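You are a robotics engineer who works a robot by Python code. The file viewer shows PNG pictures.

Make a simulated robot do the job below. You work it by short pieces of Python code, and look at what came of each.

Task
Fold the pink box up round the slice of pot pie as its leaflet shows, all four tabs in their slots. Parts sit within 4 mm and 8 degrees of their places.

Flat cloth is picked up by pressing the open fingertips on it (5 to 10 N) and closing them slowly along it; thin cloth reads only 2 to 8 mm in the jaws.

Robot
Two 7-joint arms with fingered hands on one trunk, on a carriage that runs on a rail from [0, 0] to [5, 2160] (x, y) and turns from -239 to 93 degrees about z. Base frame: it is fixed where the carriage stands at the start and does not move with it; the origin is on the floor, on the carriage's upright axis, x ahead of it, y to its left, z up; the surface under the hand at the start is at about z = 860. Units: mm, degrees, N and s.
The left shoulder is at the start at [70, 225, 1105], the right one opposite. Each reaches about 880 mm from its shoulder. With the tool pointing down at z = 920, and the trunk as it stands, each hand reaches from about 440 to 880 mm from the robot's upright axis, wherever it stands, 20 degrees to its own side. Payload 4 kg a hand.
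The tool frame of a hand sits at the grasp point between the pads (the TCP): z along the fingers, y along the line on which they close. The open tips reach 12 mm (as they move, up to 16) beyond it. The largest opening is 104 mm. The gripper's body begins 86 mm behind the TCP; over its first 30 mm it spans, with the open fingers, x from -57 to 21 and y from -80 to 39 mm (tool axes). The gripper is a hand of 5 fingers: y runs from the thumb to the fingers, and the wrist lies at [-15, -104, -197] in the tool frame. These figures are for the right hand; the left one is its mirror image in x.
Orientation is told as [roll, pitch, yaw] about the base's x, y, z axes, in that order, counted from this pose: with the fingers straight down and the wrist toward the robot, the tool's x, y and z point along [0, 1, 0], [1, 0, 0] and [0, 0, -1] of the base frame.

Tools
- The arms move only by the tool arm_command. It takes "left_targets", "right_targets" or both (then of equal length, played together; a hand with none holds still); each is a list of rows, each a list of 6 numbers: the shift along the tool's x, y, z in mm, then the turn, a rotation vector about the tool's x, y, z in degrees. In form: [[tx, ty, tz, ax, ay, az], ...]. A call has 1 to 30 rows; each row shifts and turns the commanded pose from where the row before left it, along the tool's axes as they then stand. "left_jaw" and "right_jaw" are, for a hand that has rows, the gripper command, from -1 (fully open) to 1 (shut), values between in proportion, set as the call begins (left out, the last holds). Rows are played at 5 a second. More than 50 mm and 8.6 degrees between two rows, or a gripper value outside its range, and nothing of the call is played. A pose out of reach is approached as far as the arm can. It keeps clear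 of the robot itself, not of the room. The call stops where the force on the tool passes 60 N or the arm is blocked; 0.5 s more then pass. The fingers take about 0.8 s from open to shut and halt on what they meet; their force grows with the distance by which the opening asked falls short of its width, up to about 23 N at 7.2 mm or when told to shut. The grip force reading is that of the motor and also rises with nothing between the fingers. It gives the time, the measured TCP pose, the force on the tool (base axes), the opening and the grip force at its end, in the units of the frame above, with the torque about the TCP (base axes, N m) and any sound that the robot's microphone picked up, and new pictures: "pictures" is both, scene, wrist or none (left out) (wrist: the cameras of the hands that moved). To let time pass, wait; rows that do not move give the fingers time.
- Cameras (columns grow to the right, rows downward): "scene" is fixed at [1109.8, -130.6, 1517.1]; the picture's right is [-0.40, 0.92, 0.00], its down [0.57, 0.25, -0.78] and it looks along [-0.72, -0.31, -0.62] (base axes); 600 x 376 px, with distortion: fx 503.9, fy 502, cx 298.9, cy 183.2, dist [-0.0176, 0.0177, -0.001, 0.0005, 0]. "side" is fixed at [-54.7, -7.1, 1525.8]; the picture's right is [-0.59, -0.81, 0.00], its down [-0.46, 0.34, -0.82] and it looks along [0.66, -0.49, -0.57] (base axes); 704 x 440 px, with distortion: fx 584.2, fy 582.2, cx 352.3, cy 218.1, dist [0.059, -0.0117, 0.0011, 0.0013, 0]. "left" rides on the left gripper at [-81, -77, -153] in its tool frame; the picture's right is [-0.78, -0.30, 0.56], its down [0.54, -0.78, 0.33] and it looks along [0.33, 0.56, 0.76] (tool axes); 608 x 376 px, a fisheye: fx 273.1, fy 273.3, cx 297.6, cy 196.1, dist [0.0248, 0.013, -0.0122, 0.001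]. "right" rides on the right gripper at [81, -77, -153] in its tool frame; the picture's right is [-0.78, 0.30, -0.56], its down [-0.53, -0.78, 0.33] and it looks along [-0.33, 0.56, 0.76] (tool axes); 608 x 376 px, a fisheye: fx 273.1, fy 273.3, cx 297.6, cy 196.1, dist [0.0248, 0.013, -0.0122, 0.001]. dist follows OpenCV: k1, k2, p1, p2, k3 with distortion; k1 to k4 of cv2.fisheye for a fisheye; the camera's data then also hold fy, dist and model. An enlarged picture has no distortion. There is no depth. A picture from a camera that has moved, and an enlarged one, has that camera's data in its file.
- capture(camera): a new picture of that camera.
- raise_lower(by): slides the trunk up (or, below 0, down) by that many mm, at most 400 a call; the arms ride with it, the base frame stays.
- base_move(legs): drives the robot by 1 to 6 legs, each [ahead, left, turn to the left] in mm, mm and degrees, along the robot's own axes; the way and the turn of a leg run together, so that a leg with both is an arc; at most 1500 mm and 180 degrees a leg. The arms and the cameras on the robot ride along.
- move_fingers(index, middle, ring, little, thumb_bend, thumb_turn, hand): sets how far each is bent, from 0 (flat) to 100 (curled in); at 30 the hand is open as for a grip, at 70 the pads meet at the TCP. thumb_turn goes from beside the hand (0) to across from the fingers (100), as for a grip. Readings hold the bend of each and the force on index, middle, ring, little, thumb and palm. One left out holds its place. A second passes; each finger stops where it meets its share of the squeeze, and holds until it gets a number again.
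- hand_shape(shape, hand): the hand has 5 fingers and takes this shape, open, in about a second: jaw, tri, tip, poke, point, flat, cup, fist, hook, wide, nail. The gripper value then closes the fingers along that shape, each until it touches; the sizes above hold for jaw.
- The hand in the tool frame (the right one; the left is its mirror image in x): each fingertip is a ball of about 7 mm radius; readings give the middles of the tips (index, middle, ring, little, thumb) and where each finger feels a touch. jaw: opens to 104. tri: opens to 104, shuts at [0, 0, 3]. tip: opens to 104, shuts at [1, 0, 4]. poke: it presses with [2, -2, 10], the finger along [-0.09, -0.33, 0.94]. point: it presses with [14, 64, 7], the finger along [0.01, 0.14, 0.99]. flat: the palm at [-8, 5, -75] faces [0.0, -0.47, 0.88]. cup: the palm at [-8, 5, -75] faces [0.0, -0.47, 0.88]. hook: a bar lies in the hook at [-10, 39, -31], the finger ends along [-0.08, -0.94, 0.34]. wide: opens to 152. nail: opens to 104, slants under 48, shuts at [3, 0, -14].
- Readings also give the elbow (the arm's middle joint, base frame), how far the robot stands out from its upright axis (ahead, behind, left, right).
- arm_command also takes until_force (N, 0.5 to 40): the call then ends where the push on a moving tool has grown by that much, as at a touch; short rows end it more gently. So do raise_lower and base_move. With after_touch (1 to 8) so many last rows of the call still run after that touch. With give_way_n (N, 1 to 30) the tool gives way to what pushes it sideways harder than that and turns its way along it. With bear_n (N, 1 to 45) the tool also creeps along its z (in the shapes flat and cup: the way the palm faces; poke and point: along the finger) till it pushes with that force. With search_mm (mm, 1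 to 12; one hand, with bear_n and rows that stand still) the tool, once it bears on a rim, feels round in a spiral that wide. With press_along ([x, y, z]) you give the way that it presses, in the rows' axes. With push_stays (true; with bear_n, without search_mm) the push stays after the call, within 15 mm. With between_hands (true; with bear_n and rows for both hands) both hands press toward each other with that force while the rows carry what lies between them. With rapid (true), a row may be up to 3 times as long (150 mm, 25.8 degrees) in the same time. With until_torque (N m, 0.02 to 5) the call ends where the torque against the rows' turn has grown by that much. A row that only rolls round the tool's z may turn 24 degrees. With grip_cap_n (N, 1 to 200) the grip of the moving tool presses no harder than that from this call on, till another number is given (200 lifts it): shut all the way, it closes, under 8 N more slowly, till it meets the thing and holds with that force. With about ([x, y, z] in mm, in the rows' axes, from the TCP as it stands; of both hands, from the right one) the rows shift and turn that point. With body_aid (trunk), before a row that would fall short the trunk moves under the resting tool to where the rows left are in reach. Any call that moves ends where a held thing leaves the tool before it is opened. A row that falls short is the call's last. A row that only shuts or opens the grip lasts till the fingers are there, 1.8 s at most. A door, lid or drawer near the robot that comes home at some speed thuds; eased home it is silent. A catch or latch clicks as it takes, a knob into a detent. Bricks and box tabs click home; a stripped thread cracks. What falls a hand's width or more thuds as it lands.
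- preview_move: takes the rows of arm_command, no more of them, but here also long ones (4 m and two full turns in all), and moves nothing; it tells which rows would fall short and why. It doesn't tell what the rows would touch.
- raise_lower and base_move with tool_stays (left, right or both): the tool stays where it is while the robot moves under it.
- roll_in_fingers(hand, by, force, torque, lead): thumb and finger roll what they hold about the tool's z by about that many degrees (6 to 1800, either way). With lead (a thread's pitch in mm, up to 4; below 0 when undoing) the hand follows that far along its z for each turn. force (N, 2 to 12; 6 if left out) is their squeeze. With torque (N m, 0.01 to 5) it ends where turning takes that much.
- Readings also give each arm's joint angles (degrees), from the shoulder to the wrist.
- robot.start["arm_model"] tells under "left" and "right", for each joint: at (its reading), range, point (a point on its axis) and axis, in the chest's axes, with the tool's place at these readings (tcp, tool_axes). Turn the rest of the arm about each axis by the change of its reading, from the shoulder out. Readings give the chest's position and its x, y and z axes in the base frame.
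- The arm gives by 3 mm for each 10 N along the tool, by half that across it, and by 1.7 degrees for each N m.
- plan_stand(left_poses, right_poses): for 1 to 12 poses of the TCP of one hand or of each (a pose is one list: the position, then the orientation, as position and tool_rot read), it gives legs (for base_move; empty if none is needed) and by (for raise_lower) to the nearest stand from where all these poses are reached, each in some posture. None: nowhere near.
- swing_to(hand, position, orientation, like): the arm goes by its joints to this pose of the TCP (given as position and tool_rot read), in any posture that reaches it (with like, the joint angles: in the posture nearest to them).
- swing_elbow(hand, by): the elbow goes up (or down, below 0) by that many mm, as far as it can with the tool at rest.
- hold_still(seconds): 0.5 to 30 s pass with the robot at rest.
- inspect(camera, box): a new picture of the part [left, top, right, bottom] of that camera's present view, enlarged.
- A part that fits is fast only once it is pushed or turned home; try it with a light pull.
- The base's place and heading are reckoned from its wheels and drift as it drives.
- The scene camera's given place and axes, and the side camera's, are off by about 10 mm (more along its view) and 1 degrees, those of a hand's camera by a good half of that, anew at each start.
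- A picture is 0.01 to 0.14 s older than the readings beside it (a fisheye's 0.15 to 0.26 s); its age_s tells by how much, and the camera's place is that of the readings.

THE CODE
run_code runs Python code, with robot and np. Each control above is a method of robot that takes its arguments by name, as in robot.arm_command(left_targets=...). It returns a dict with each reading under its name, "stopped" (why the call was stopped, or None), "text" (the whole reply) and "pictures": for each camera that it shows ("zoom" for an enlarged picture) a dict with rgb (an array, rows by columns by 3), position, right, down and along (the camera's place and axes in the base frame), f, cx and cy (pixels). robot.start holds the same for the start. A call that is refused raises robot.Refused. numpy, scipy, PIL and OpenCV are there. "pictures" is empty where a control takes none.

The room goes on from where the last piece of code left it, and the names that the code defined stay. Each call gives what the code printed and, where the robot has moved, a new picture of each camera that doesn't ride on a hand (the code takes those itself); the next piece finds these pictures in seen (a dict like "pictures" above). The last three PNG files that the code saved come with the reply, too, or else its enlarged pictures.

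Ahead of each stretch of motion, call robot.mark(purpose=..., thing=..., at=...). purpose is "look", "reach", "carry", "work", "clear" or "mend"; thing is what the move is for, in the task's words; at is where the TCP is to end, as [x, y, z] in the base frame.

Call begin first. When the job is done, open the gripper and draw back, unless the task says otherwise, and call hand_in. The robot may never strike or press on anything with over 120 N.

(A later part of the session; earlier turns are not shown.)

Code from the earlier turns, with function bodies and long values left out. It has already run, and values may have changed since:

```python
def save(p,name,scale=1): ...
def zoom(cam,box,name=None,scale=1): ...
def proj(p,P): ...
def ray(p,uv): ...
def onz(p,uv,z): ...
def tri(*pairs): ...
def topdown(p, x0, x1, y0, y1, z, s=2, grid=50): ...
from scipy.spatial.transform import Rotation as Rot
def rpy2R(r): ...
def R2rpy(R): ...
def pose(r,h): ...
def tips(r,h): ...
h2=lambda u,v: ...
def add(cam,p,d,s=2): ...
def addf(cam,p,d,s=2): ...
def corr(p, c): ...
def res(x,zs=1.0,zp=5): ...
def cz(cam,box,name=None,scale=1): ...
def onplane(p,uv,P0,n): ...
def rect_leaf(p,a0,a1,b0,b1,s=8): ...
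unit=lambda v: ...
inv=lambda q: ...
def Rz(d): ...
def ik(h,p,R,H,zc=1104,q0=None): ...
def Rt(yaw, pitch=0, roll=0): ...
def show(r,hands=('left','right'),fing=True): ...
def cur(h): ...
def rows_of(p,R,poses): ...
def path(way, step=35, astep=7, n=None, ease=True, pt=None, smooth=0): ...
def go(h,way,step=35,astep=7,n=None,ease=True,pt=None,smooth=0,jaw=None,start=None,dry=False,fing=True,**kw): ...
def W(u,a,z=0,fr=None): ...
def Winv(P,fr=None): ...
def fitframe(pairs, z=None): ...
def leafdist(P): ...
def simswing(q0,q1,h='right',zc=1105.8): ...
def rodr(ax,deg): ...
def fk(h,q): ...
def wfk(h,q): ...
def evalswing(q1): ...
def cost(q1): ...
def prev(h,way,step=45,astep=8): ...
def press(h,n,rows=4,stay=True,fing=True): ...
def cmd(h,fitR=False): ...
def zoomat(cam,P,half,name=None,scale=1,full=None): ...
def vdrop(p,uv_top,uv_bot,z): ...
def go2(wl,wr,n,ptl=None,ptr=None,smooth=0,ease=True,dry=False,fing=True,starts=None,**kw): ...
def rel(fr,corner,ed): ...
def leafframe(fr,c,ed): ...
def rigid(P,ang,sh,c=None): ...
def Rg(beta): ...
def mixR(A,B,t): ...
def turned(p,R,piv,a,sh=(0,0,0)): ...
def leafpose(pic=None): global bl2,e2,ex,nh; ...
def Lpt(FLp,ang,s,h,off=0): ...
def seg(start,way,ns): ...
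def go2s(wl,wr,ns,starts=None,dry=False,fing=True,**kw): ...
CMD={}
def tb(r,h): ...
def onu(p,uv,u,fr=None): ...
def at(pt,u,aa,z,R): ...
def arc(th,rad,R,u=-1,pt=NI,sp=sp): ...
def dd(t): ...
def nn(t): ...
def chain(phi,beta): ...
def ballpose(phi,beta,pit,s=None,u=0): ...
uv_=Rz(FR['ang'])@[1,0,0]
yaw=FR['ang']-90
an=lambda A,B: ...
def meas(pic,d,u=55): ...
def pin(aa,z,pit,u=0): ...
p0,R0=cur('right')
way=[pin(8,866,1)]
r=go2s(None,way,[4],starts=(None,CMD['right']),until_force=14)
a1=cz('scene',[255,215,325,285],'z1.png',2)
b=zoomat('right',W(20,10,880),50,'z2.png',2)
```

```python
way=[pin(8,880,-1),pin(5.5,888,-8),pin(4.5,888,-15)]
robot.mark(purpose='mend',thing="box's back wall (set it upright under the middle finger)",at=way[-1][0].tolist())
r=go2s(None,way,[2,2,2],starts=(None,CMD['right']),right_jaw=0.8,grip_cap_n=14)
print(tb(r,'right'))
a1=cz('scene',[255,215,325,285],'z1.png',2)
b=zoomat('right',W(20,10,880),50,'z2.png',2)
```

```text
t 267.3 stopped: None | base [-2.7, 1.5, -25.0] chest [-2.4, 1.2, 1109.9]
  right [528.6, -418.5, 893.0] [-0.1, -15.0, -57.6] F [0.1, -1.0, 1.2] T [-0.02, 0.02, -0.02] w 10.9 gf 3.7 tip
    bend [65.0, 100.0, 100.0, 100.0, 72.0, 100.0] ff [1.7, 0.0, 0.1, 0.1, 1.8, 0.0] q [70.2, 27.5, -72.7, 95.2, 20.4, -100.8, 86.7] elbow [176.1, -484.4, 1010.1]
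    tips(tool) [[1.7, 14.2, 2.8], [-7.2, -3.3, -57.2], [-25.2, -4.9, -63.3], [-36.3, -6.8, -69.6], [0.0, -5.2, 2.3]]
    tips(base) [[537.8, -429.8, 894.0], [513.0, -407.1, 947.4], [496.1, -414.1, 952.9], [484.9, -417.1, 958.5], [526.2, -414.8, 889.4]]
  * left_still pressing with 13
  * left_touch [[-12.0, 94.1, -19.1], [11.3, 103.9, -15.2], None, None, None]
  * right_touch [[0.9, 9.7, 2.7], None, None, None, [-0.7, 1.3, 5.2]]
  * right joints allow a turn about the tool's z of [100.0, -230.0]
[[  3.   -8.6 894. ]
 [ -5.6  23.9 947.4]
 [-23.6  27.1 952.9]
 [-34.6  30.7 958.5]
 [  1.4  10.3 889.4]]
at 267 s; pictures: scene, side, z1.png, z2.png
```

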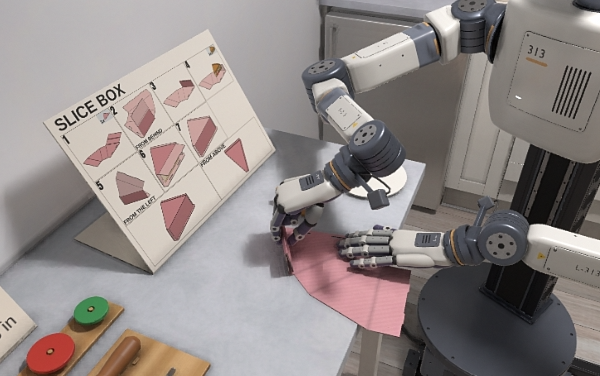

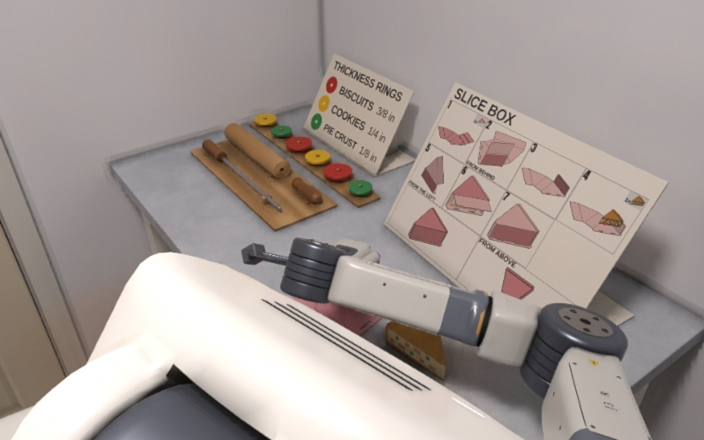

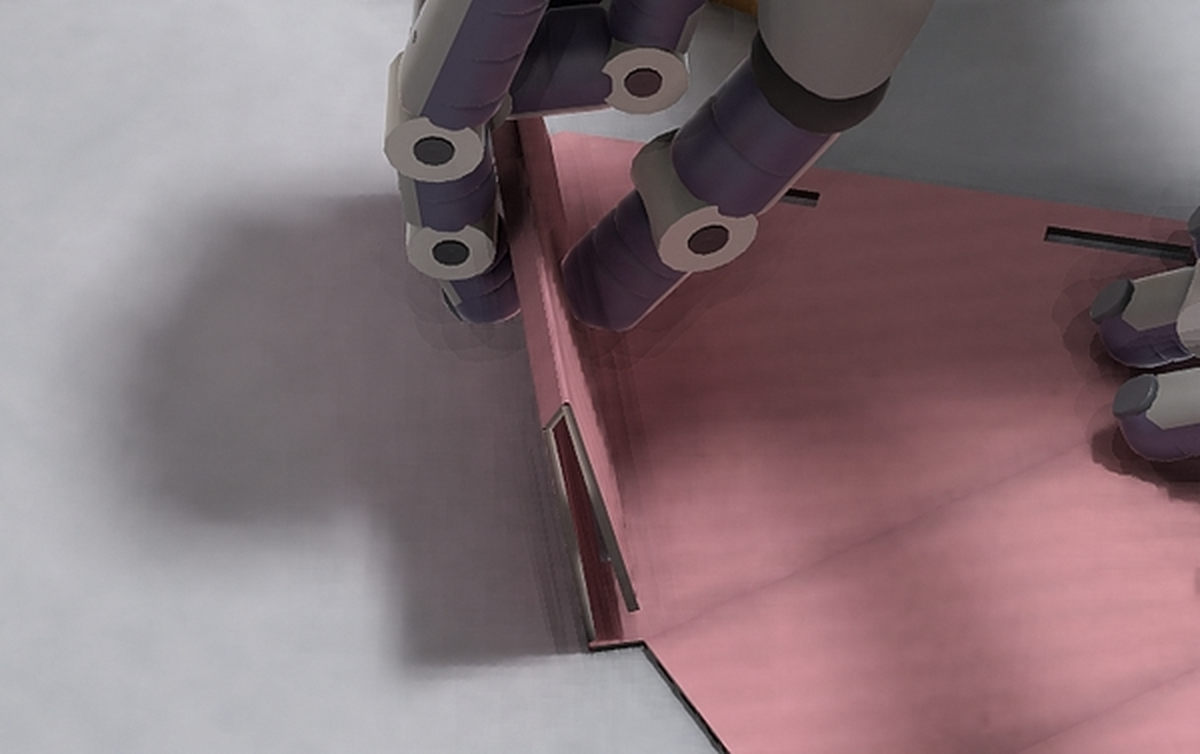

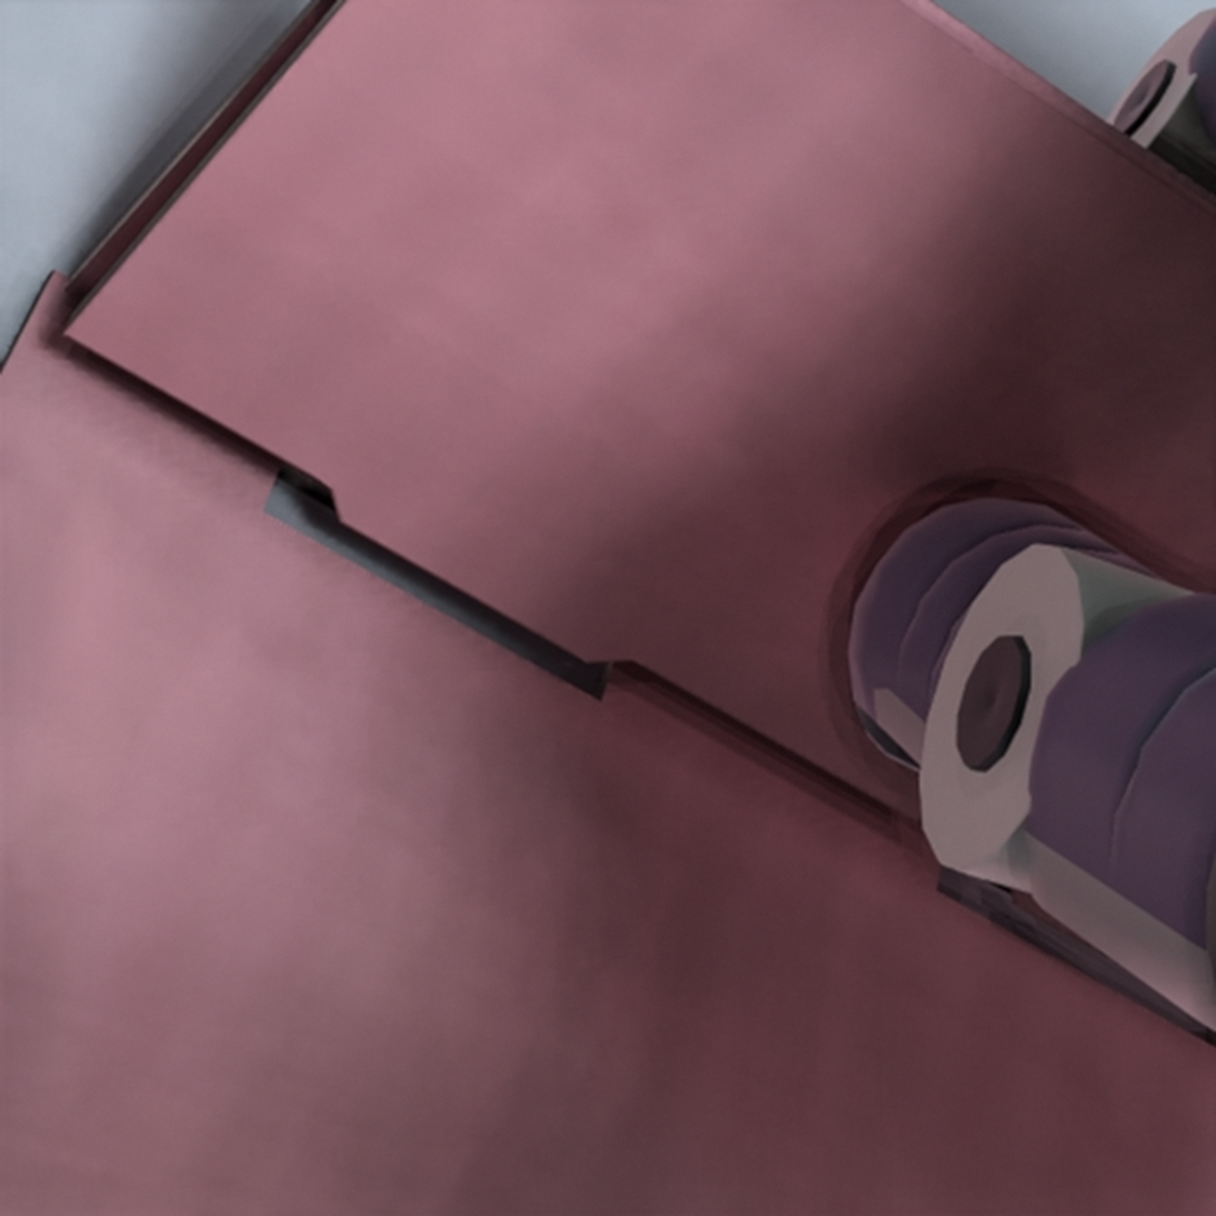

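```python
meas(a1,{'hinge':(594,644),'s1':(548,432),'s2':(564,408),'end':(634,608)})
print('base corner',Winv(onz(a1,h2(589,646),863)),Winv(onz(a1,h2(643,641),863)))
way=[pin(6.3,882,-13.5),pin(6.3,871,-13)]
robot.mark(purpose='work',thing="box's back wall (press the tabs home)",at=way[-1][0].tolist())
r=go2s(None,way,[2,5],starts=(None,CMD['right']),until_force=14)
print(tb(r,'right'))
a1=cz('scene',[255,215,325,285],'z1.png',2)
b=zoomat('right',W(20,10,880),50,'z2.png',2)
```

```text
{'hinge': [-0.3, 863.1], 's1': [-6.1, 912.3], 's2': [-3.5, 917.0], 'end': [6.3, 870.3]}
[np.float64(83.2), np.float64(118.6), np.float64(258.1)]
base corner [ 55.19  -1.09 863.  ] [ 55.59   7.51 863.  ]
t 269.4 stopped: stopped in row 7 (right hand): the force on the tool changed by as much as was asked; the commanded pose now lies on the row's line, as far along as the tool got | base [-2.7, 1.5, -25.0] chest [-2.5, 1.4, 1109.7]
  right [526.2, -419.4, 885.4] [0.1, -13.6, -57.4] F [0.4, -0.1, 1.4] T [-0.02, -0.01, -0.03] w 6.8 gf 5.6 tip
    bend [67.0, 100.0, 100.0, 100.0, 71.0, 100.0] ff [4.0, 0.4, 0.1, 0.0, 2.8, 0.1] q [69.4, 27.7, -71.8, 95.1, 21.1, -100.2, 86.2] elbow [176.1, -483.3, 1004.2]
    tips(tool) [[1.5, 12.2, 3.2], [-9.1, -2.8, -57.2], [-25.4, -4.6, -63.0], [-36.1, -5.7, -67.2], [-0.2, -4.2, 2.2]]
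    tips(base) [[534.3, -429.2, 885.2], [509.7, -410.7, 940.3], [494.3, -416.9, 945.5], [484.2, -420.9, 949.3], [524.1, -416.5, 882.3]]
  * left_still pressing with 13
  * left_touch [None, [11.6, 104.9, -15.9], None, None, None]
  * right_touch [[1.1, 7.3, 3.1], [-8.7, 10.9, -28.7], None, None, [0.6, 2.3, 2.7]]
  * right joints allow a turn about the tool's z of [100.0, -230.0]
  * stopped in row 7 (right hand) the force on the tool changed by as much as was asked; the commanded pose now lies on the row's line, as far along as the tool got
[[  0.4  -6.2 885.2]
 [-10.3  22.6 940.3]
 [-26.6  25.7 945.5]
 [-37.3  27.8 949.3]
 [ -1.3  10.  882.3]]
at 270 s; pictures: scene, side, z1.png, z2.png
```

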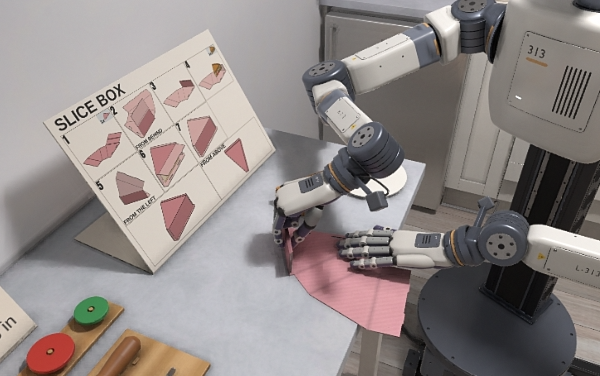

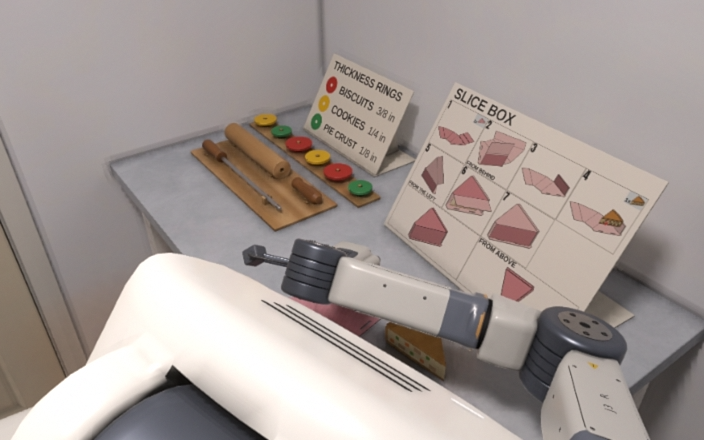

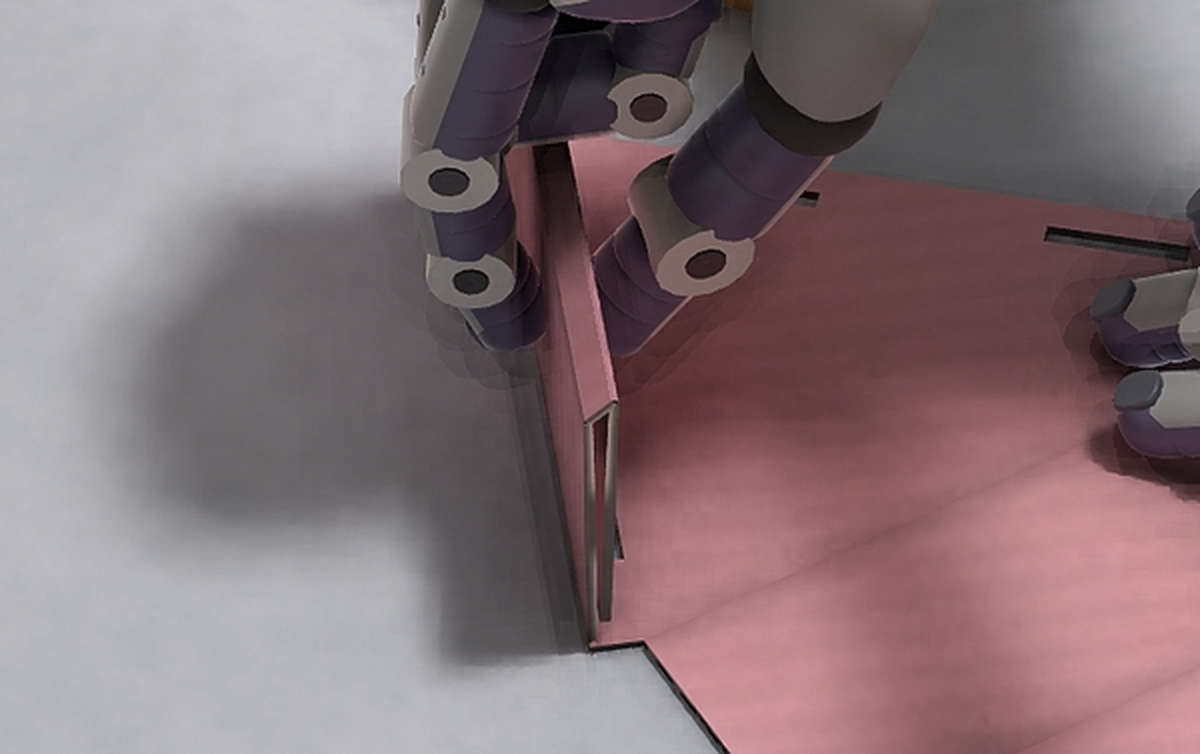

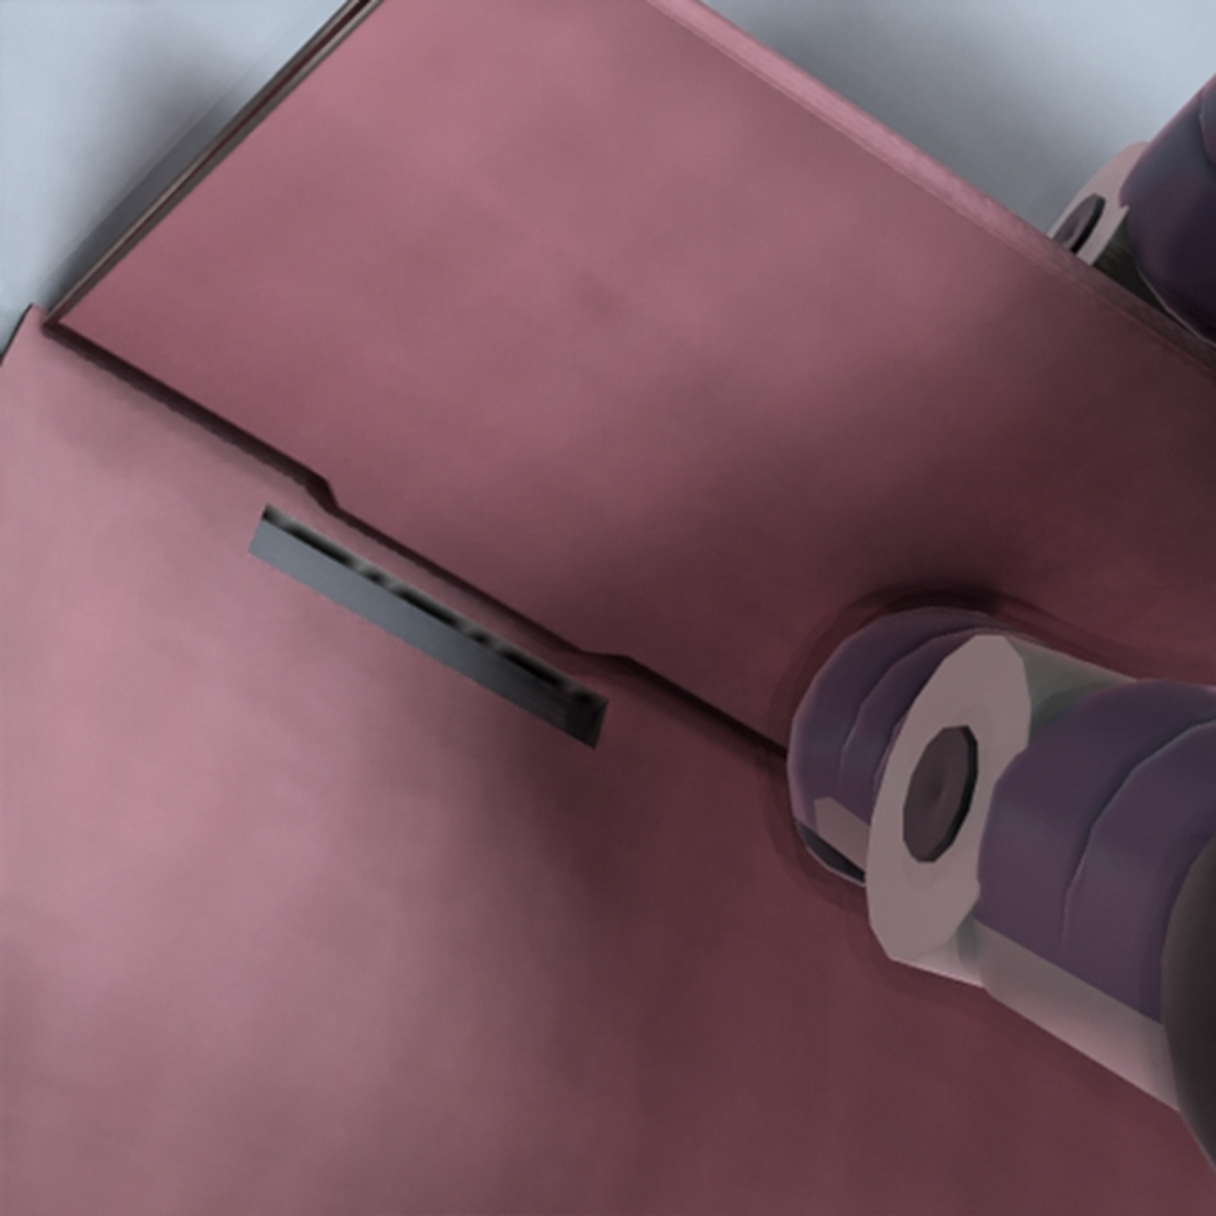

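```python
p0,R0=cur('right')
r=robot.arm_command(right_targets=[[0]*6]*6,right_jaw=0.71,bear_n=12,press_along=(R0.T@[0,0,-1]).tolist(),push_stays=True); show(r,('right',))
print(tb(r,'right'))
a1=cz('scene',[255,215,325,285],'z1.png',2)
b=zoomat('right',W(20,10,880),50,'z2.png',2)
```

```text
t 271.9 stopped: None | base [-2.7, 1.5, -25.0] chest [-2.2, 1.2, 1109.9]
  right [526.2, -418.9, 884.9] [-0.4, -13.1, -57.4] F [1.2, -0.6, 0.8] T [-0.01, 0.0, 0.0] w 11.6 gf 0.0 tip
    bend [66.0, 100.0, 100.0, 100.0, 67.0, 100.0] ff [2.1, 1.5, 0.0, 0.0, 0.8, 0.0] q [69.5, 27.5, -71.7, 94.8, 21.6, -100.4, 85.9] elbow [174.5, -484.8, 1007.4]
    tips(tool) [[1.5, 12.2, 3.2], [-9.1, -2.9, -60.0], [-25.2, -4.7, -64.0], [-37.4, -6.7, -69.8], [-0.1, -10.2, 1.9]]
    tips(base) [[534.2, -428.7, 884.5], [510.0, -409.7, 942.7], [495.0, -416.1, 946.3], [483.0, -419.9, 951.6], [521.0, -411.0, 880.7]]
  * left_mean force [-0.63, 1.79, 12.52]
  * left_still pressing with 13
  * left_touch [[-12.4, 94.4, -19.7], [10.3, 105.0, -16.0], [33.2, 95.9, -18.8], None, None]
  * right_mean force [-0.09, -0.07, 1.32]
  * right_still pressing with 12
  * right_touch [[0.8, 7.6, 2.3], [-10.2, 8.7, -27.8], None, None, [-0.1, -3.5, 5.4]]
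  * right joints allow a turn about the tool's z of [100.0, -230.0]
[[  0.6  -5.8 884.5]
 [ -9.5  23.3 942.7]
 [-25.5  26.  946.3]
 [-37.7  29.3 951.6]
 [ -0.9  16.3 880.7]]
at 272 s; pictures: scene, side, z1.png, z2.png
```

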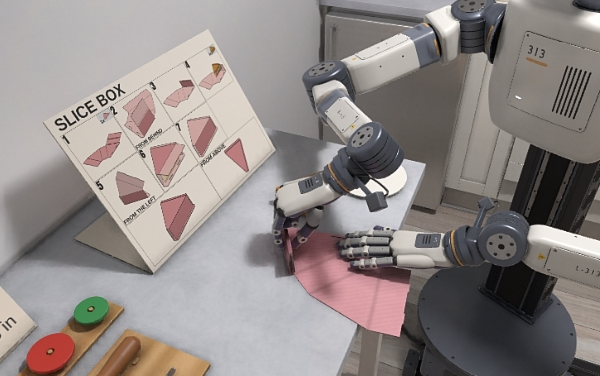

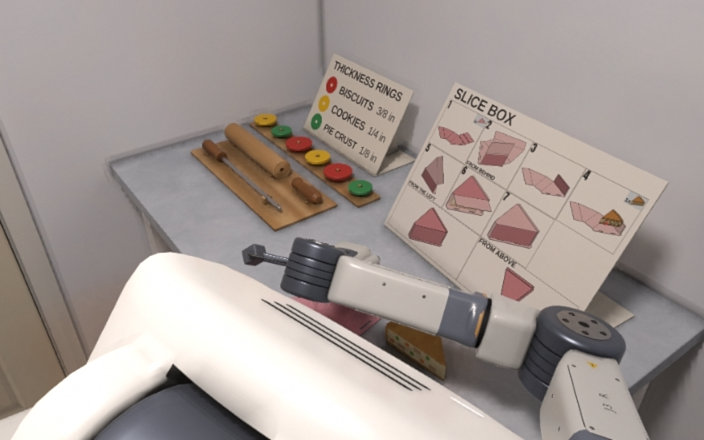

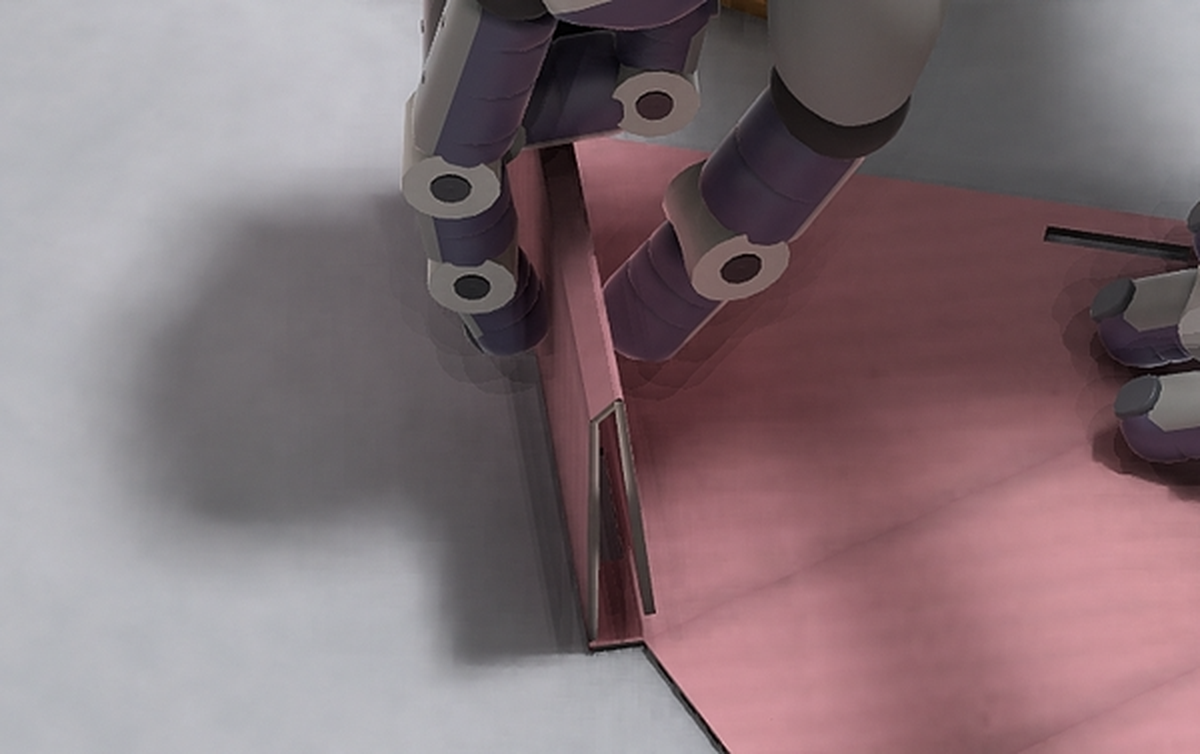

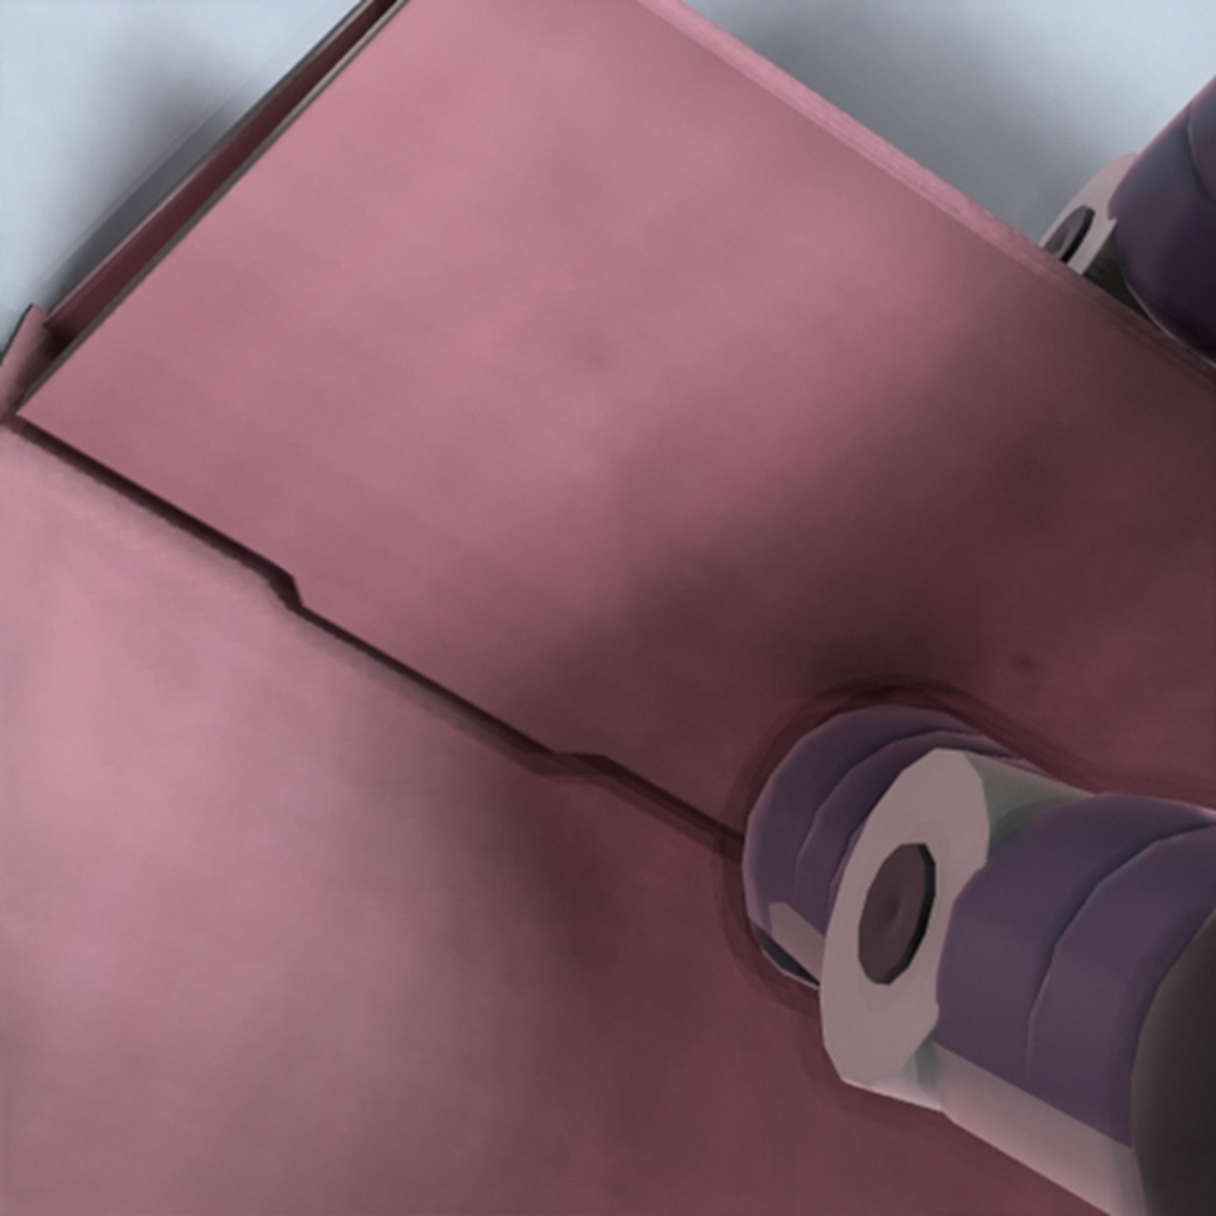

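```python
p0,R0=cur('right')
r=robot.arm_command(right_targets=[[0]*6]*6,bear_n=12,press_along=(R0.T@[0,0,-1]).tolist(),push_stays=True); show(r,('right',))
print(tb(r,'right'))
a1=cz('scene',[255,215,325,285],'z1.png',2)
b=zoomat('right',W(20,10,880),50,'z2.png',2)
```

```text
t 273.7 stopped: None | base [-2.7, 1.5, -25.0] chest [-2.2, 2.9, 1108.7]
  right [528.0, -417.6, 885.2] [-0.1, -13.7, -57.3] F [1.2, -1.2, 12.8] T [-0.15, 0.03, -0.05] w 11.9 gf 0.1 tip
    bend [66.0, 100.0, 100.0, 100.0, 67.0, 100.0] ff [3.4, 11.5, 0.0, 0.1, 0.6, 0.0] q [69.2, 27.4, -71.8, 94.6, 20.9, -100.2, 86.1] elbow [173.5, -483.3, 1005.1]
    tips(tool) [[1.5, 12.2, 3.2], [-7.7, -2.7, -59.1], [-25.2, -4.7, -64.0], [-37.4, -6.7, -69.8], [-0.1, -10.2, 1.9]]
    tips(base) [[536.1, -427.4, 885.0], [512.6, -407.7, 942.0], [496.2, -414.5, 946.3], [484.2, -418.3, 951.5], [522.8, -409.7, 880.9]]
  * left_mean force [-0.19, 0.95, 12.19]
  * left_still pressing with 13
  * left_touch [[-11.6, 93.9, -19.5], [11.0, 104.9, -15.6], None, None, None]
  * right_mean force [0.58, -0.51, 9.72]
  * right_still pressing with 12
  * right_touch [[1.1, 7.4, 2.7], [-10.1, 8.8, -29.2], None, None, [-0.2, -2.7, 4.6]]
  * right joints allow a turn about the tool's z of [100.0, -230.0]
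[[  2.9  -5.7 885. ]
 [ -6.2  23.6 942. ]
 [-23.7  26.7 946.3]
 [-35.9  30.  951.5]
 [  1.3  16.4 880.9]]
at 274 s; pictures: scene, side, z1.png, z2.png
```

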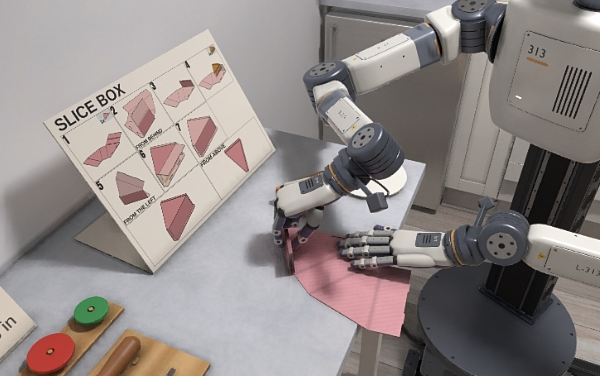

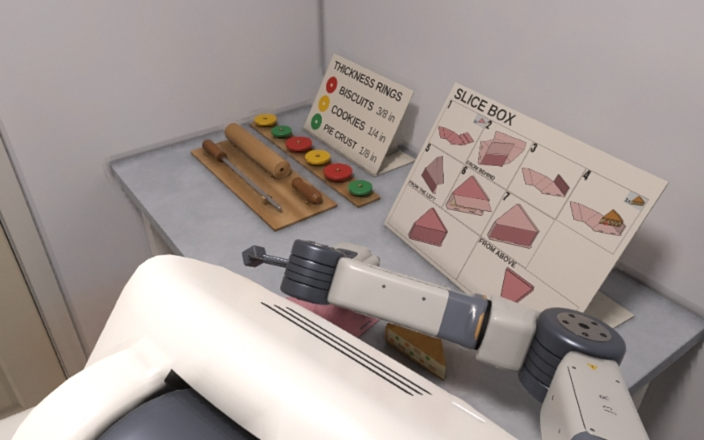

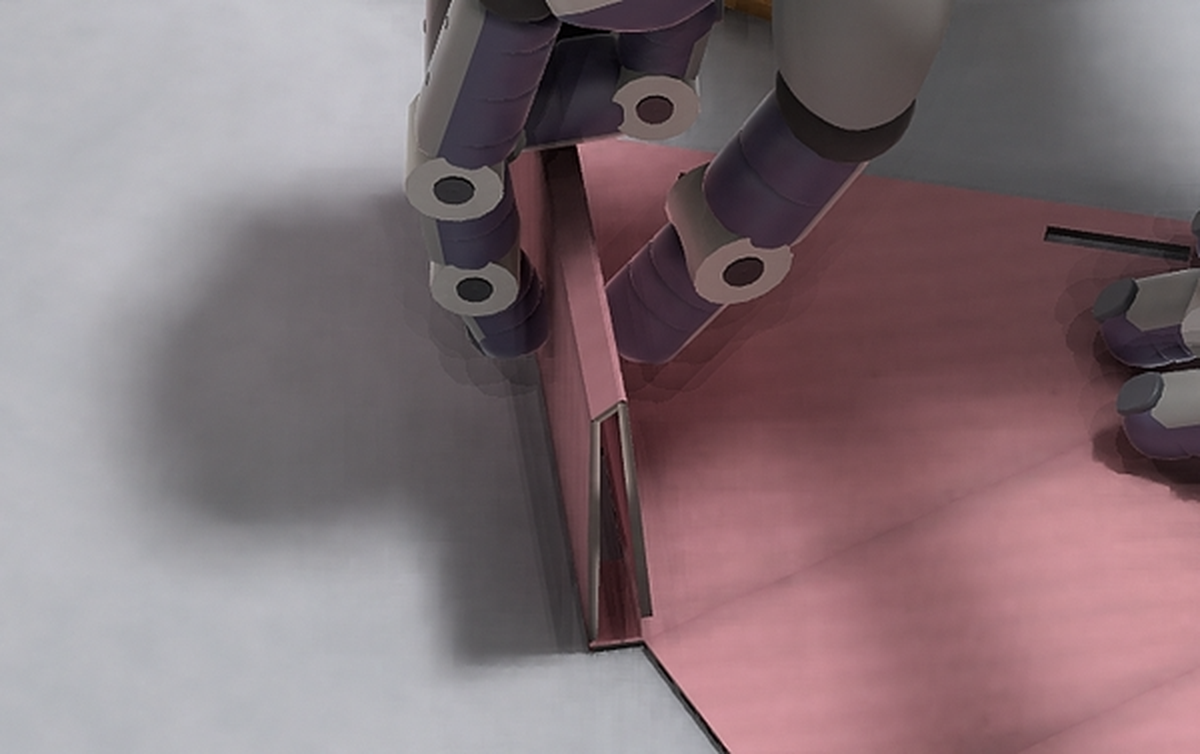

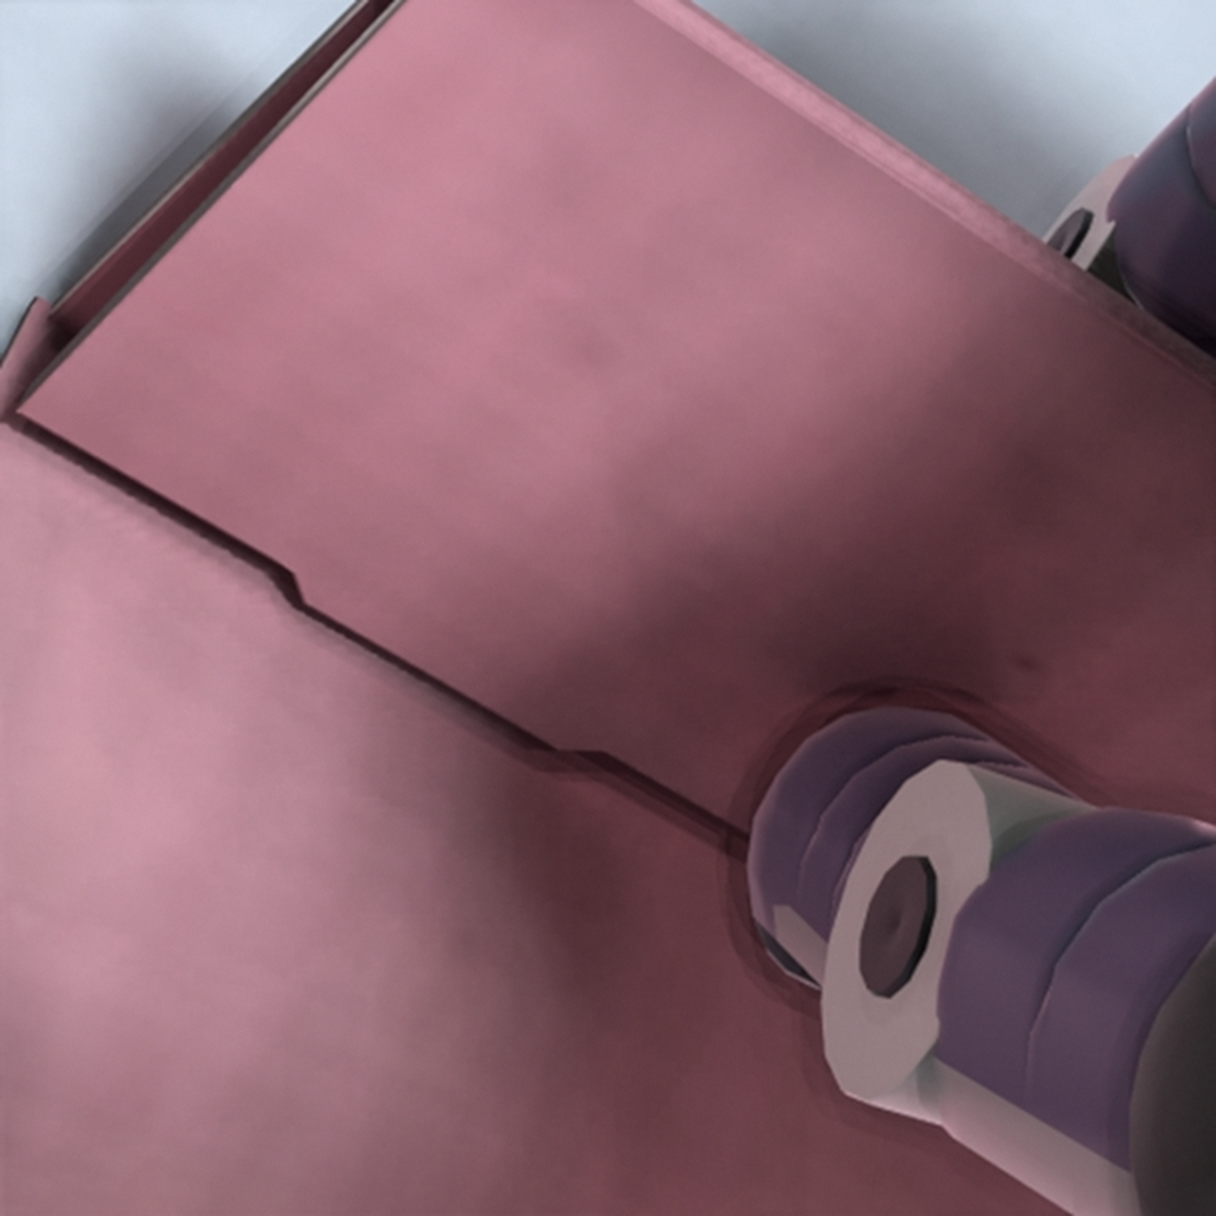

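```python
meas(a1,{'hinge':(594,644),'s1':(597,421),'s2':(622,404),'end':(646,616)})
p0,R0=cur('right')
r=robot.arm_command(right_targets=[[0]*6]*6,bear_n=24,press_along=(R0.T@[0,0,-1]).tolist(),push_stays=True); show(r,('right',))
print(tb(r,'right'))
a1=cz('scene',[255,215,325,285],'z1.png',2)
b=zoomat('right',W(20,10,880),50,'z2.png',2)
```

```text
{'hinge': [-0.3, 863.1], 's1': [1.5, 913.3], 's2': [5.4, 916.4], 'end': [8.2, 868.1]}
[np.float64(92.0), np.float64(142.4), np.float64(266.7)]
t 275.4 stopped: None | base [-2.7, 1.5, -25.0] chest [-3.1, 1.4, 1109.2]
  right [527.4, -417.4, 882.1] [0.0, -14.1, -57.5] F [1.4, -1.4, 24.3] T [-0.24, 0.1, -0.01] w 11.4 gf 0.2 tip
    bend [66.0, 100.0, 100.0, 100.0, 67.0, 100.0] ff [4.7, 21.0, 0.1, 0.0, 0.1, 0.1] q [68.7, 27.4, -71.9, 94.6, 20.0, -99.9, 86.4] elbow [175.6, -481.4, 1004.1]
    tips(tool) [[1.5, 12.2, 3.2], [-7.7, -2.7, -59.1], [-25.2, -4.7, -64.0], [-37.4, -6.7, -69.8], [-0.6, -9.0, 1.5]]
    tips(base) [[535.4, -427.2, 882.0], [511.8, -407.2, 938.8], [495.3, -413.9, 943.0], [483.2, -417.7, 948.2], [522.4, -410.7, 878.5]]
  * left_mean force [0.77, -0.76, 11.94]
  * left_still pressing with 13
  * left_touch [[-12.1, 94.3, -18.3], [10.7, 104.9, -14.8], [32.3, 95.4, -17.7], None, None]
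  * right_mean force [0.81, -0.84, 20.31]
  * right_still pressing with 24
  * right_touch [[1.1, 7.4, 1.9], [-10.3, 9.1, -29.3], None, None, None]
  * right joints allow a turn about the tool's z of [100.0, -230.0]
[[  2.4  -5.2 882. ]
 [ -6.6  24.5 938.8]
 [-24.1  27.7 943. ]
 [-36.3  31.1 948.2]
 [  0.4  15.8 878.5]]
at 275 s; pictures: scene, side, z1.png, z2.png
```

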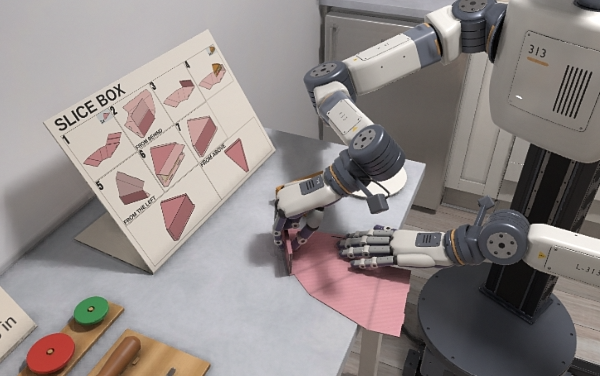

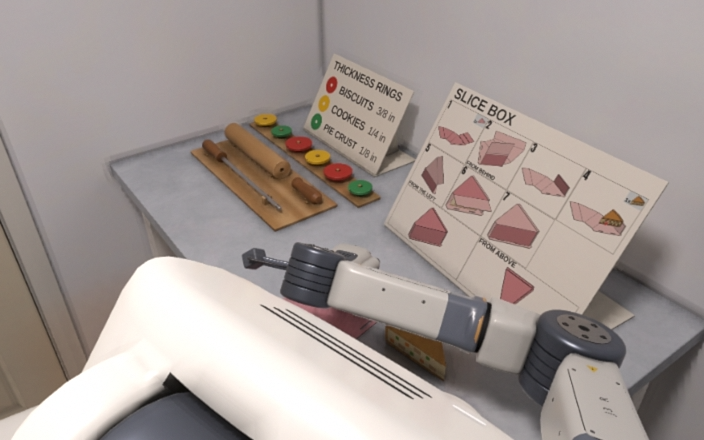

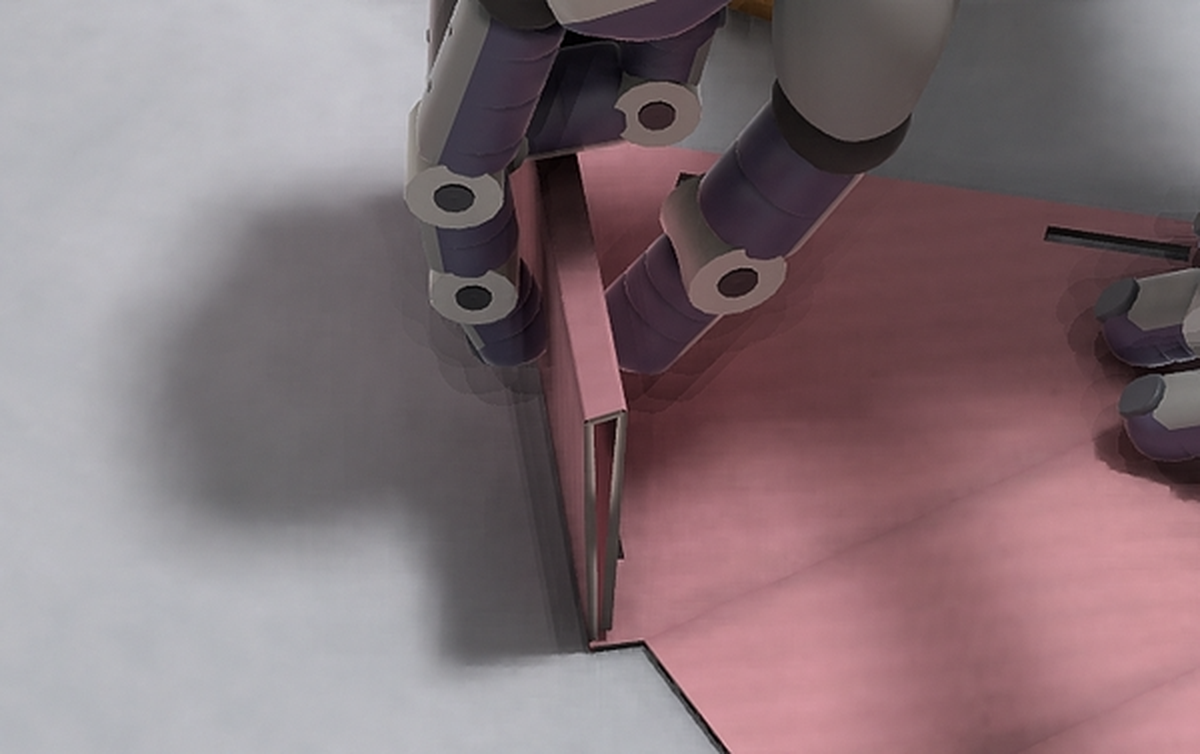

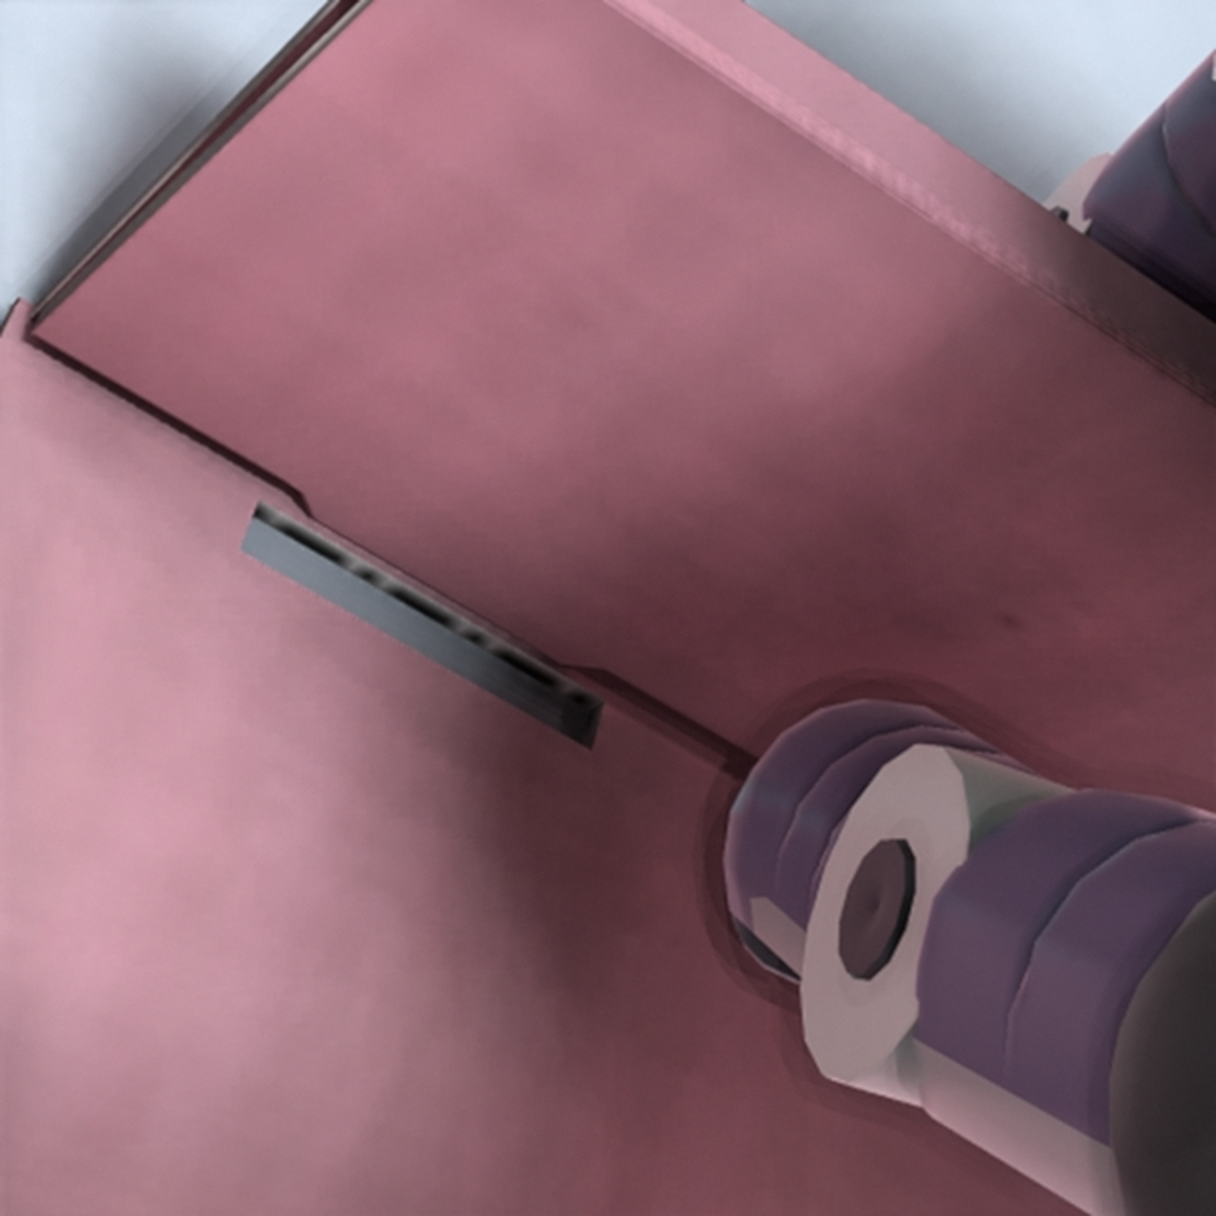

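```python
meas(a1,{'hinge':(594,644),'s1':(590,422),'s2':(622,414),'end':(608,628)})
pc,Rc=cmd('right',True); p0,R0=cur('right')
Hh=W(0,0,862.5)
def lean(p,R,deg): 
    Q=Rot.from_rotvec(-uv_*deg,degrees=True).as_matrix(); return Hh+Q@(p-Hh),Q@R
pu=p0+[0,0,2.5]; Ru=Rt(yaw,-13.5)
way=[(pu,Ru),lean(pu,Ru,9)]
robot.mark(purpose='mend',thing="box's back wall (tabs into their slots)",at=way[-1][0].tolist())
r=go2s(None,way,[2,3],starts=(None,(pc,Rc)),fing=False)
p0,R0=cur('right')
r=robot.arm_command(right_targets=[[0]*6]*7,bear_n=21,press_along=(R0.T@[0,0,-1]).tolist(),push_stays=True); show(r,('right',))
print(tb(r,'right'))
a1=cz('scene',[255,215,325,285],'z1.png',2)
b=zoomat('right',W(20,10,880),50,'z2.png',2)
```

```text
{'hinge': [-0.3, 863.1], 's1': [0.4, 913.3], 's2': [5.3, 914.2], 'end': [2.1, 866.4]}
[np.float64(90.7), np.float64(169.9), np.float64(273.9)]
  cmd right [ 526.4 -417.5  868.1] [ -0.7 -13.3 -56.3] fit [ -0.7 -13.3 -56.3] minus measured [ -1.   -0.1 -14. ]
t 276.9 stopped: None | base [-2.7, 1.5, -25.0] chest [-0.8, 1.1, 1108.9]
  right [526.1, -415.6, 882.9] [0.4, -22.1, -58.5] F [0.3, -2.0, 0.0] T [0.0, -0.02, -0.01] w 9.4 gf 0.1 tip
  * left_still pressing with 13
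  * left_touch [[-11.6, 94.0, -19.2], [10.3, 105.3, -15.2], [32.9, 96.3, -18.5], None, None]
  * right_touch [[1.1, 4.3, 2.4], None, None, None, None]
  * right joints allow a turn about the tool's z of [80.0, -250.0]
t 278.9 stopped: None | base [-2.7, 1.5, -25.0] chest [-4.7, 2.7, 1108.7]
  right [525.4, -411.6, 875.3] [0.9, -22.6, -58.5] F [-4.2, 3.7, 20.6] T [0.05, 0.11, -0.06] w 12.3 gf 0.0 tip
    bend [67.0, 100.0, 100.0, 100.0, 74.0, 100.0] ff [0.8, 11.2, 0.0, 0.0, 8.5, 0.1] q [66.6, 26.7, -75.7, 97.5, 10.0, -101.6, 91.1] elbow [173.5, -477.3, 990.0]
    tips(tool) [[1.4, 12.4, 2.4], [-7.8, -2.7, -59.9], [-25.2, -4.7, -64.0], [-37.4, -6.7, -69.8], [0.2, -5.8, 1.5]]
    tips(base) [[533.1, -421.4, 877.9], [504.6, -394.5, 929.4], [488.0, -400.8, 932.2], [475.5, -403.8, 936.6], [523.1, -407.4, 871.7]]
  * left_mean force [0.21, 0.11, 12.06]
  * left_still pressing with 13
  * left_touch [[-11.2, 93.4, -18.7], [11.4, 105.5, -14.9], [33.1, 96.0, -17.9], None, None]
  * right_mean force [-2.25, 1.53, 13.02]
  * right_still pressing with 21
  * right_touch [[0.9, 6.2, 3.6], [-8.6, -2.9, -33.6], None, None, [3.2, -8.2, 9.8]]
  * right joints allow a turn about the tool's z of [80.0, -250.0]
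[[  3.6   1.  877.9]
 [ -5.8  39.  929.4]
 [-23.1  42.7 932.2]
 [-35.3  47.  936.6]
 [  2.8  18.2 871.7]]
at 279 s; pictures: scene, side, z1.png, z2.png
```

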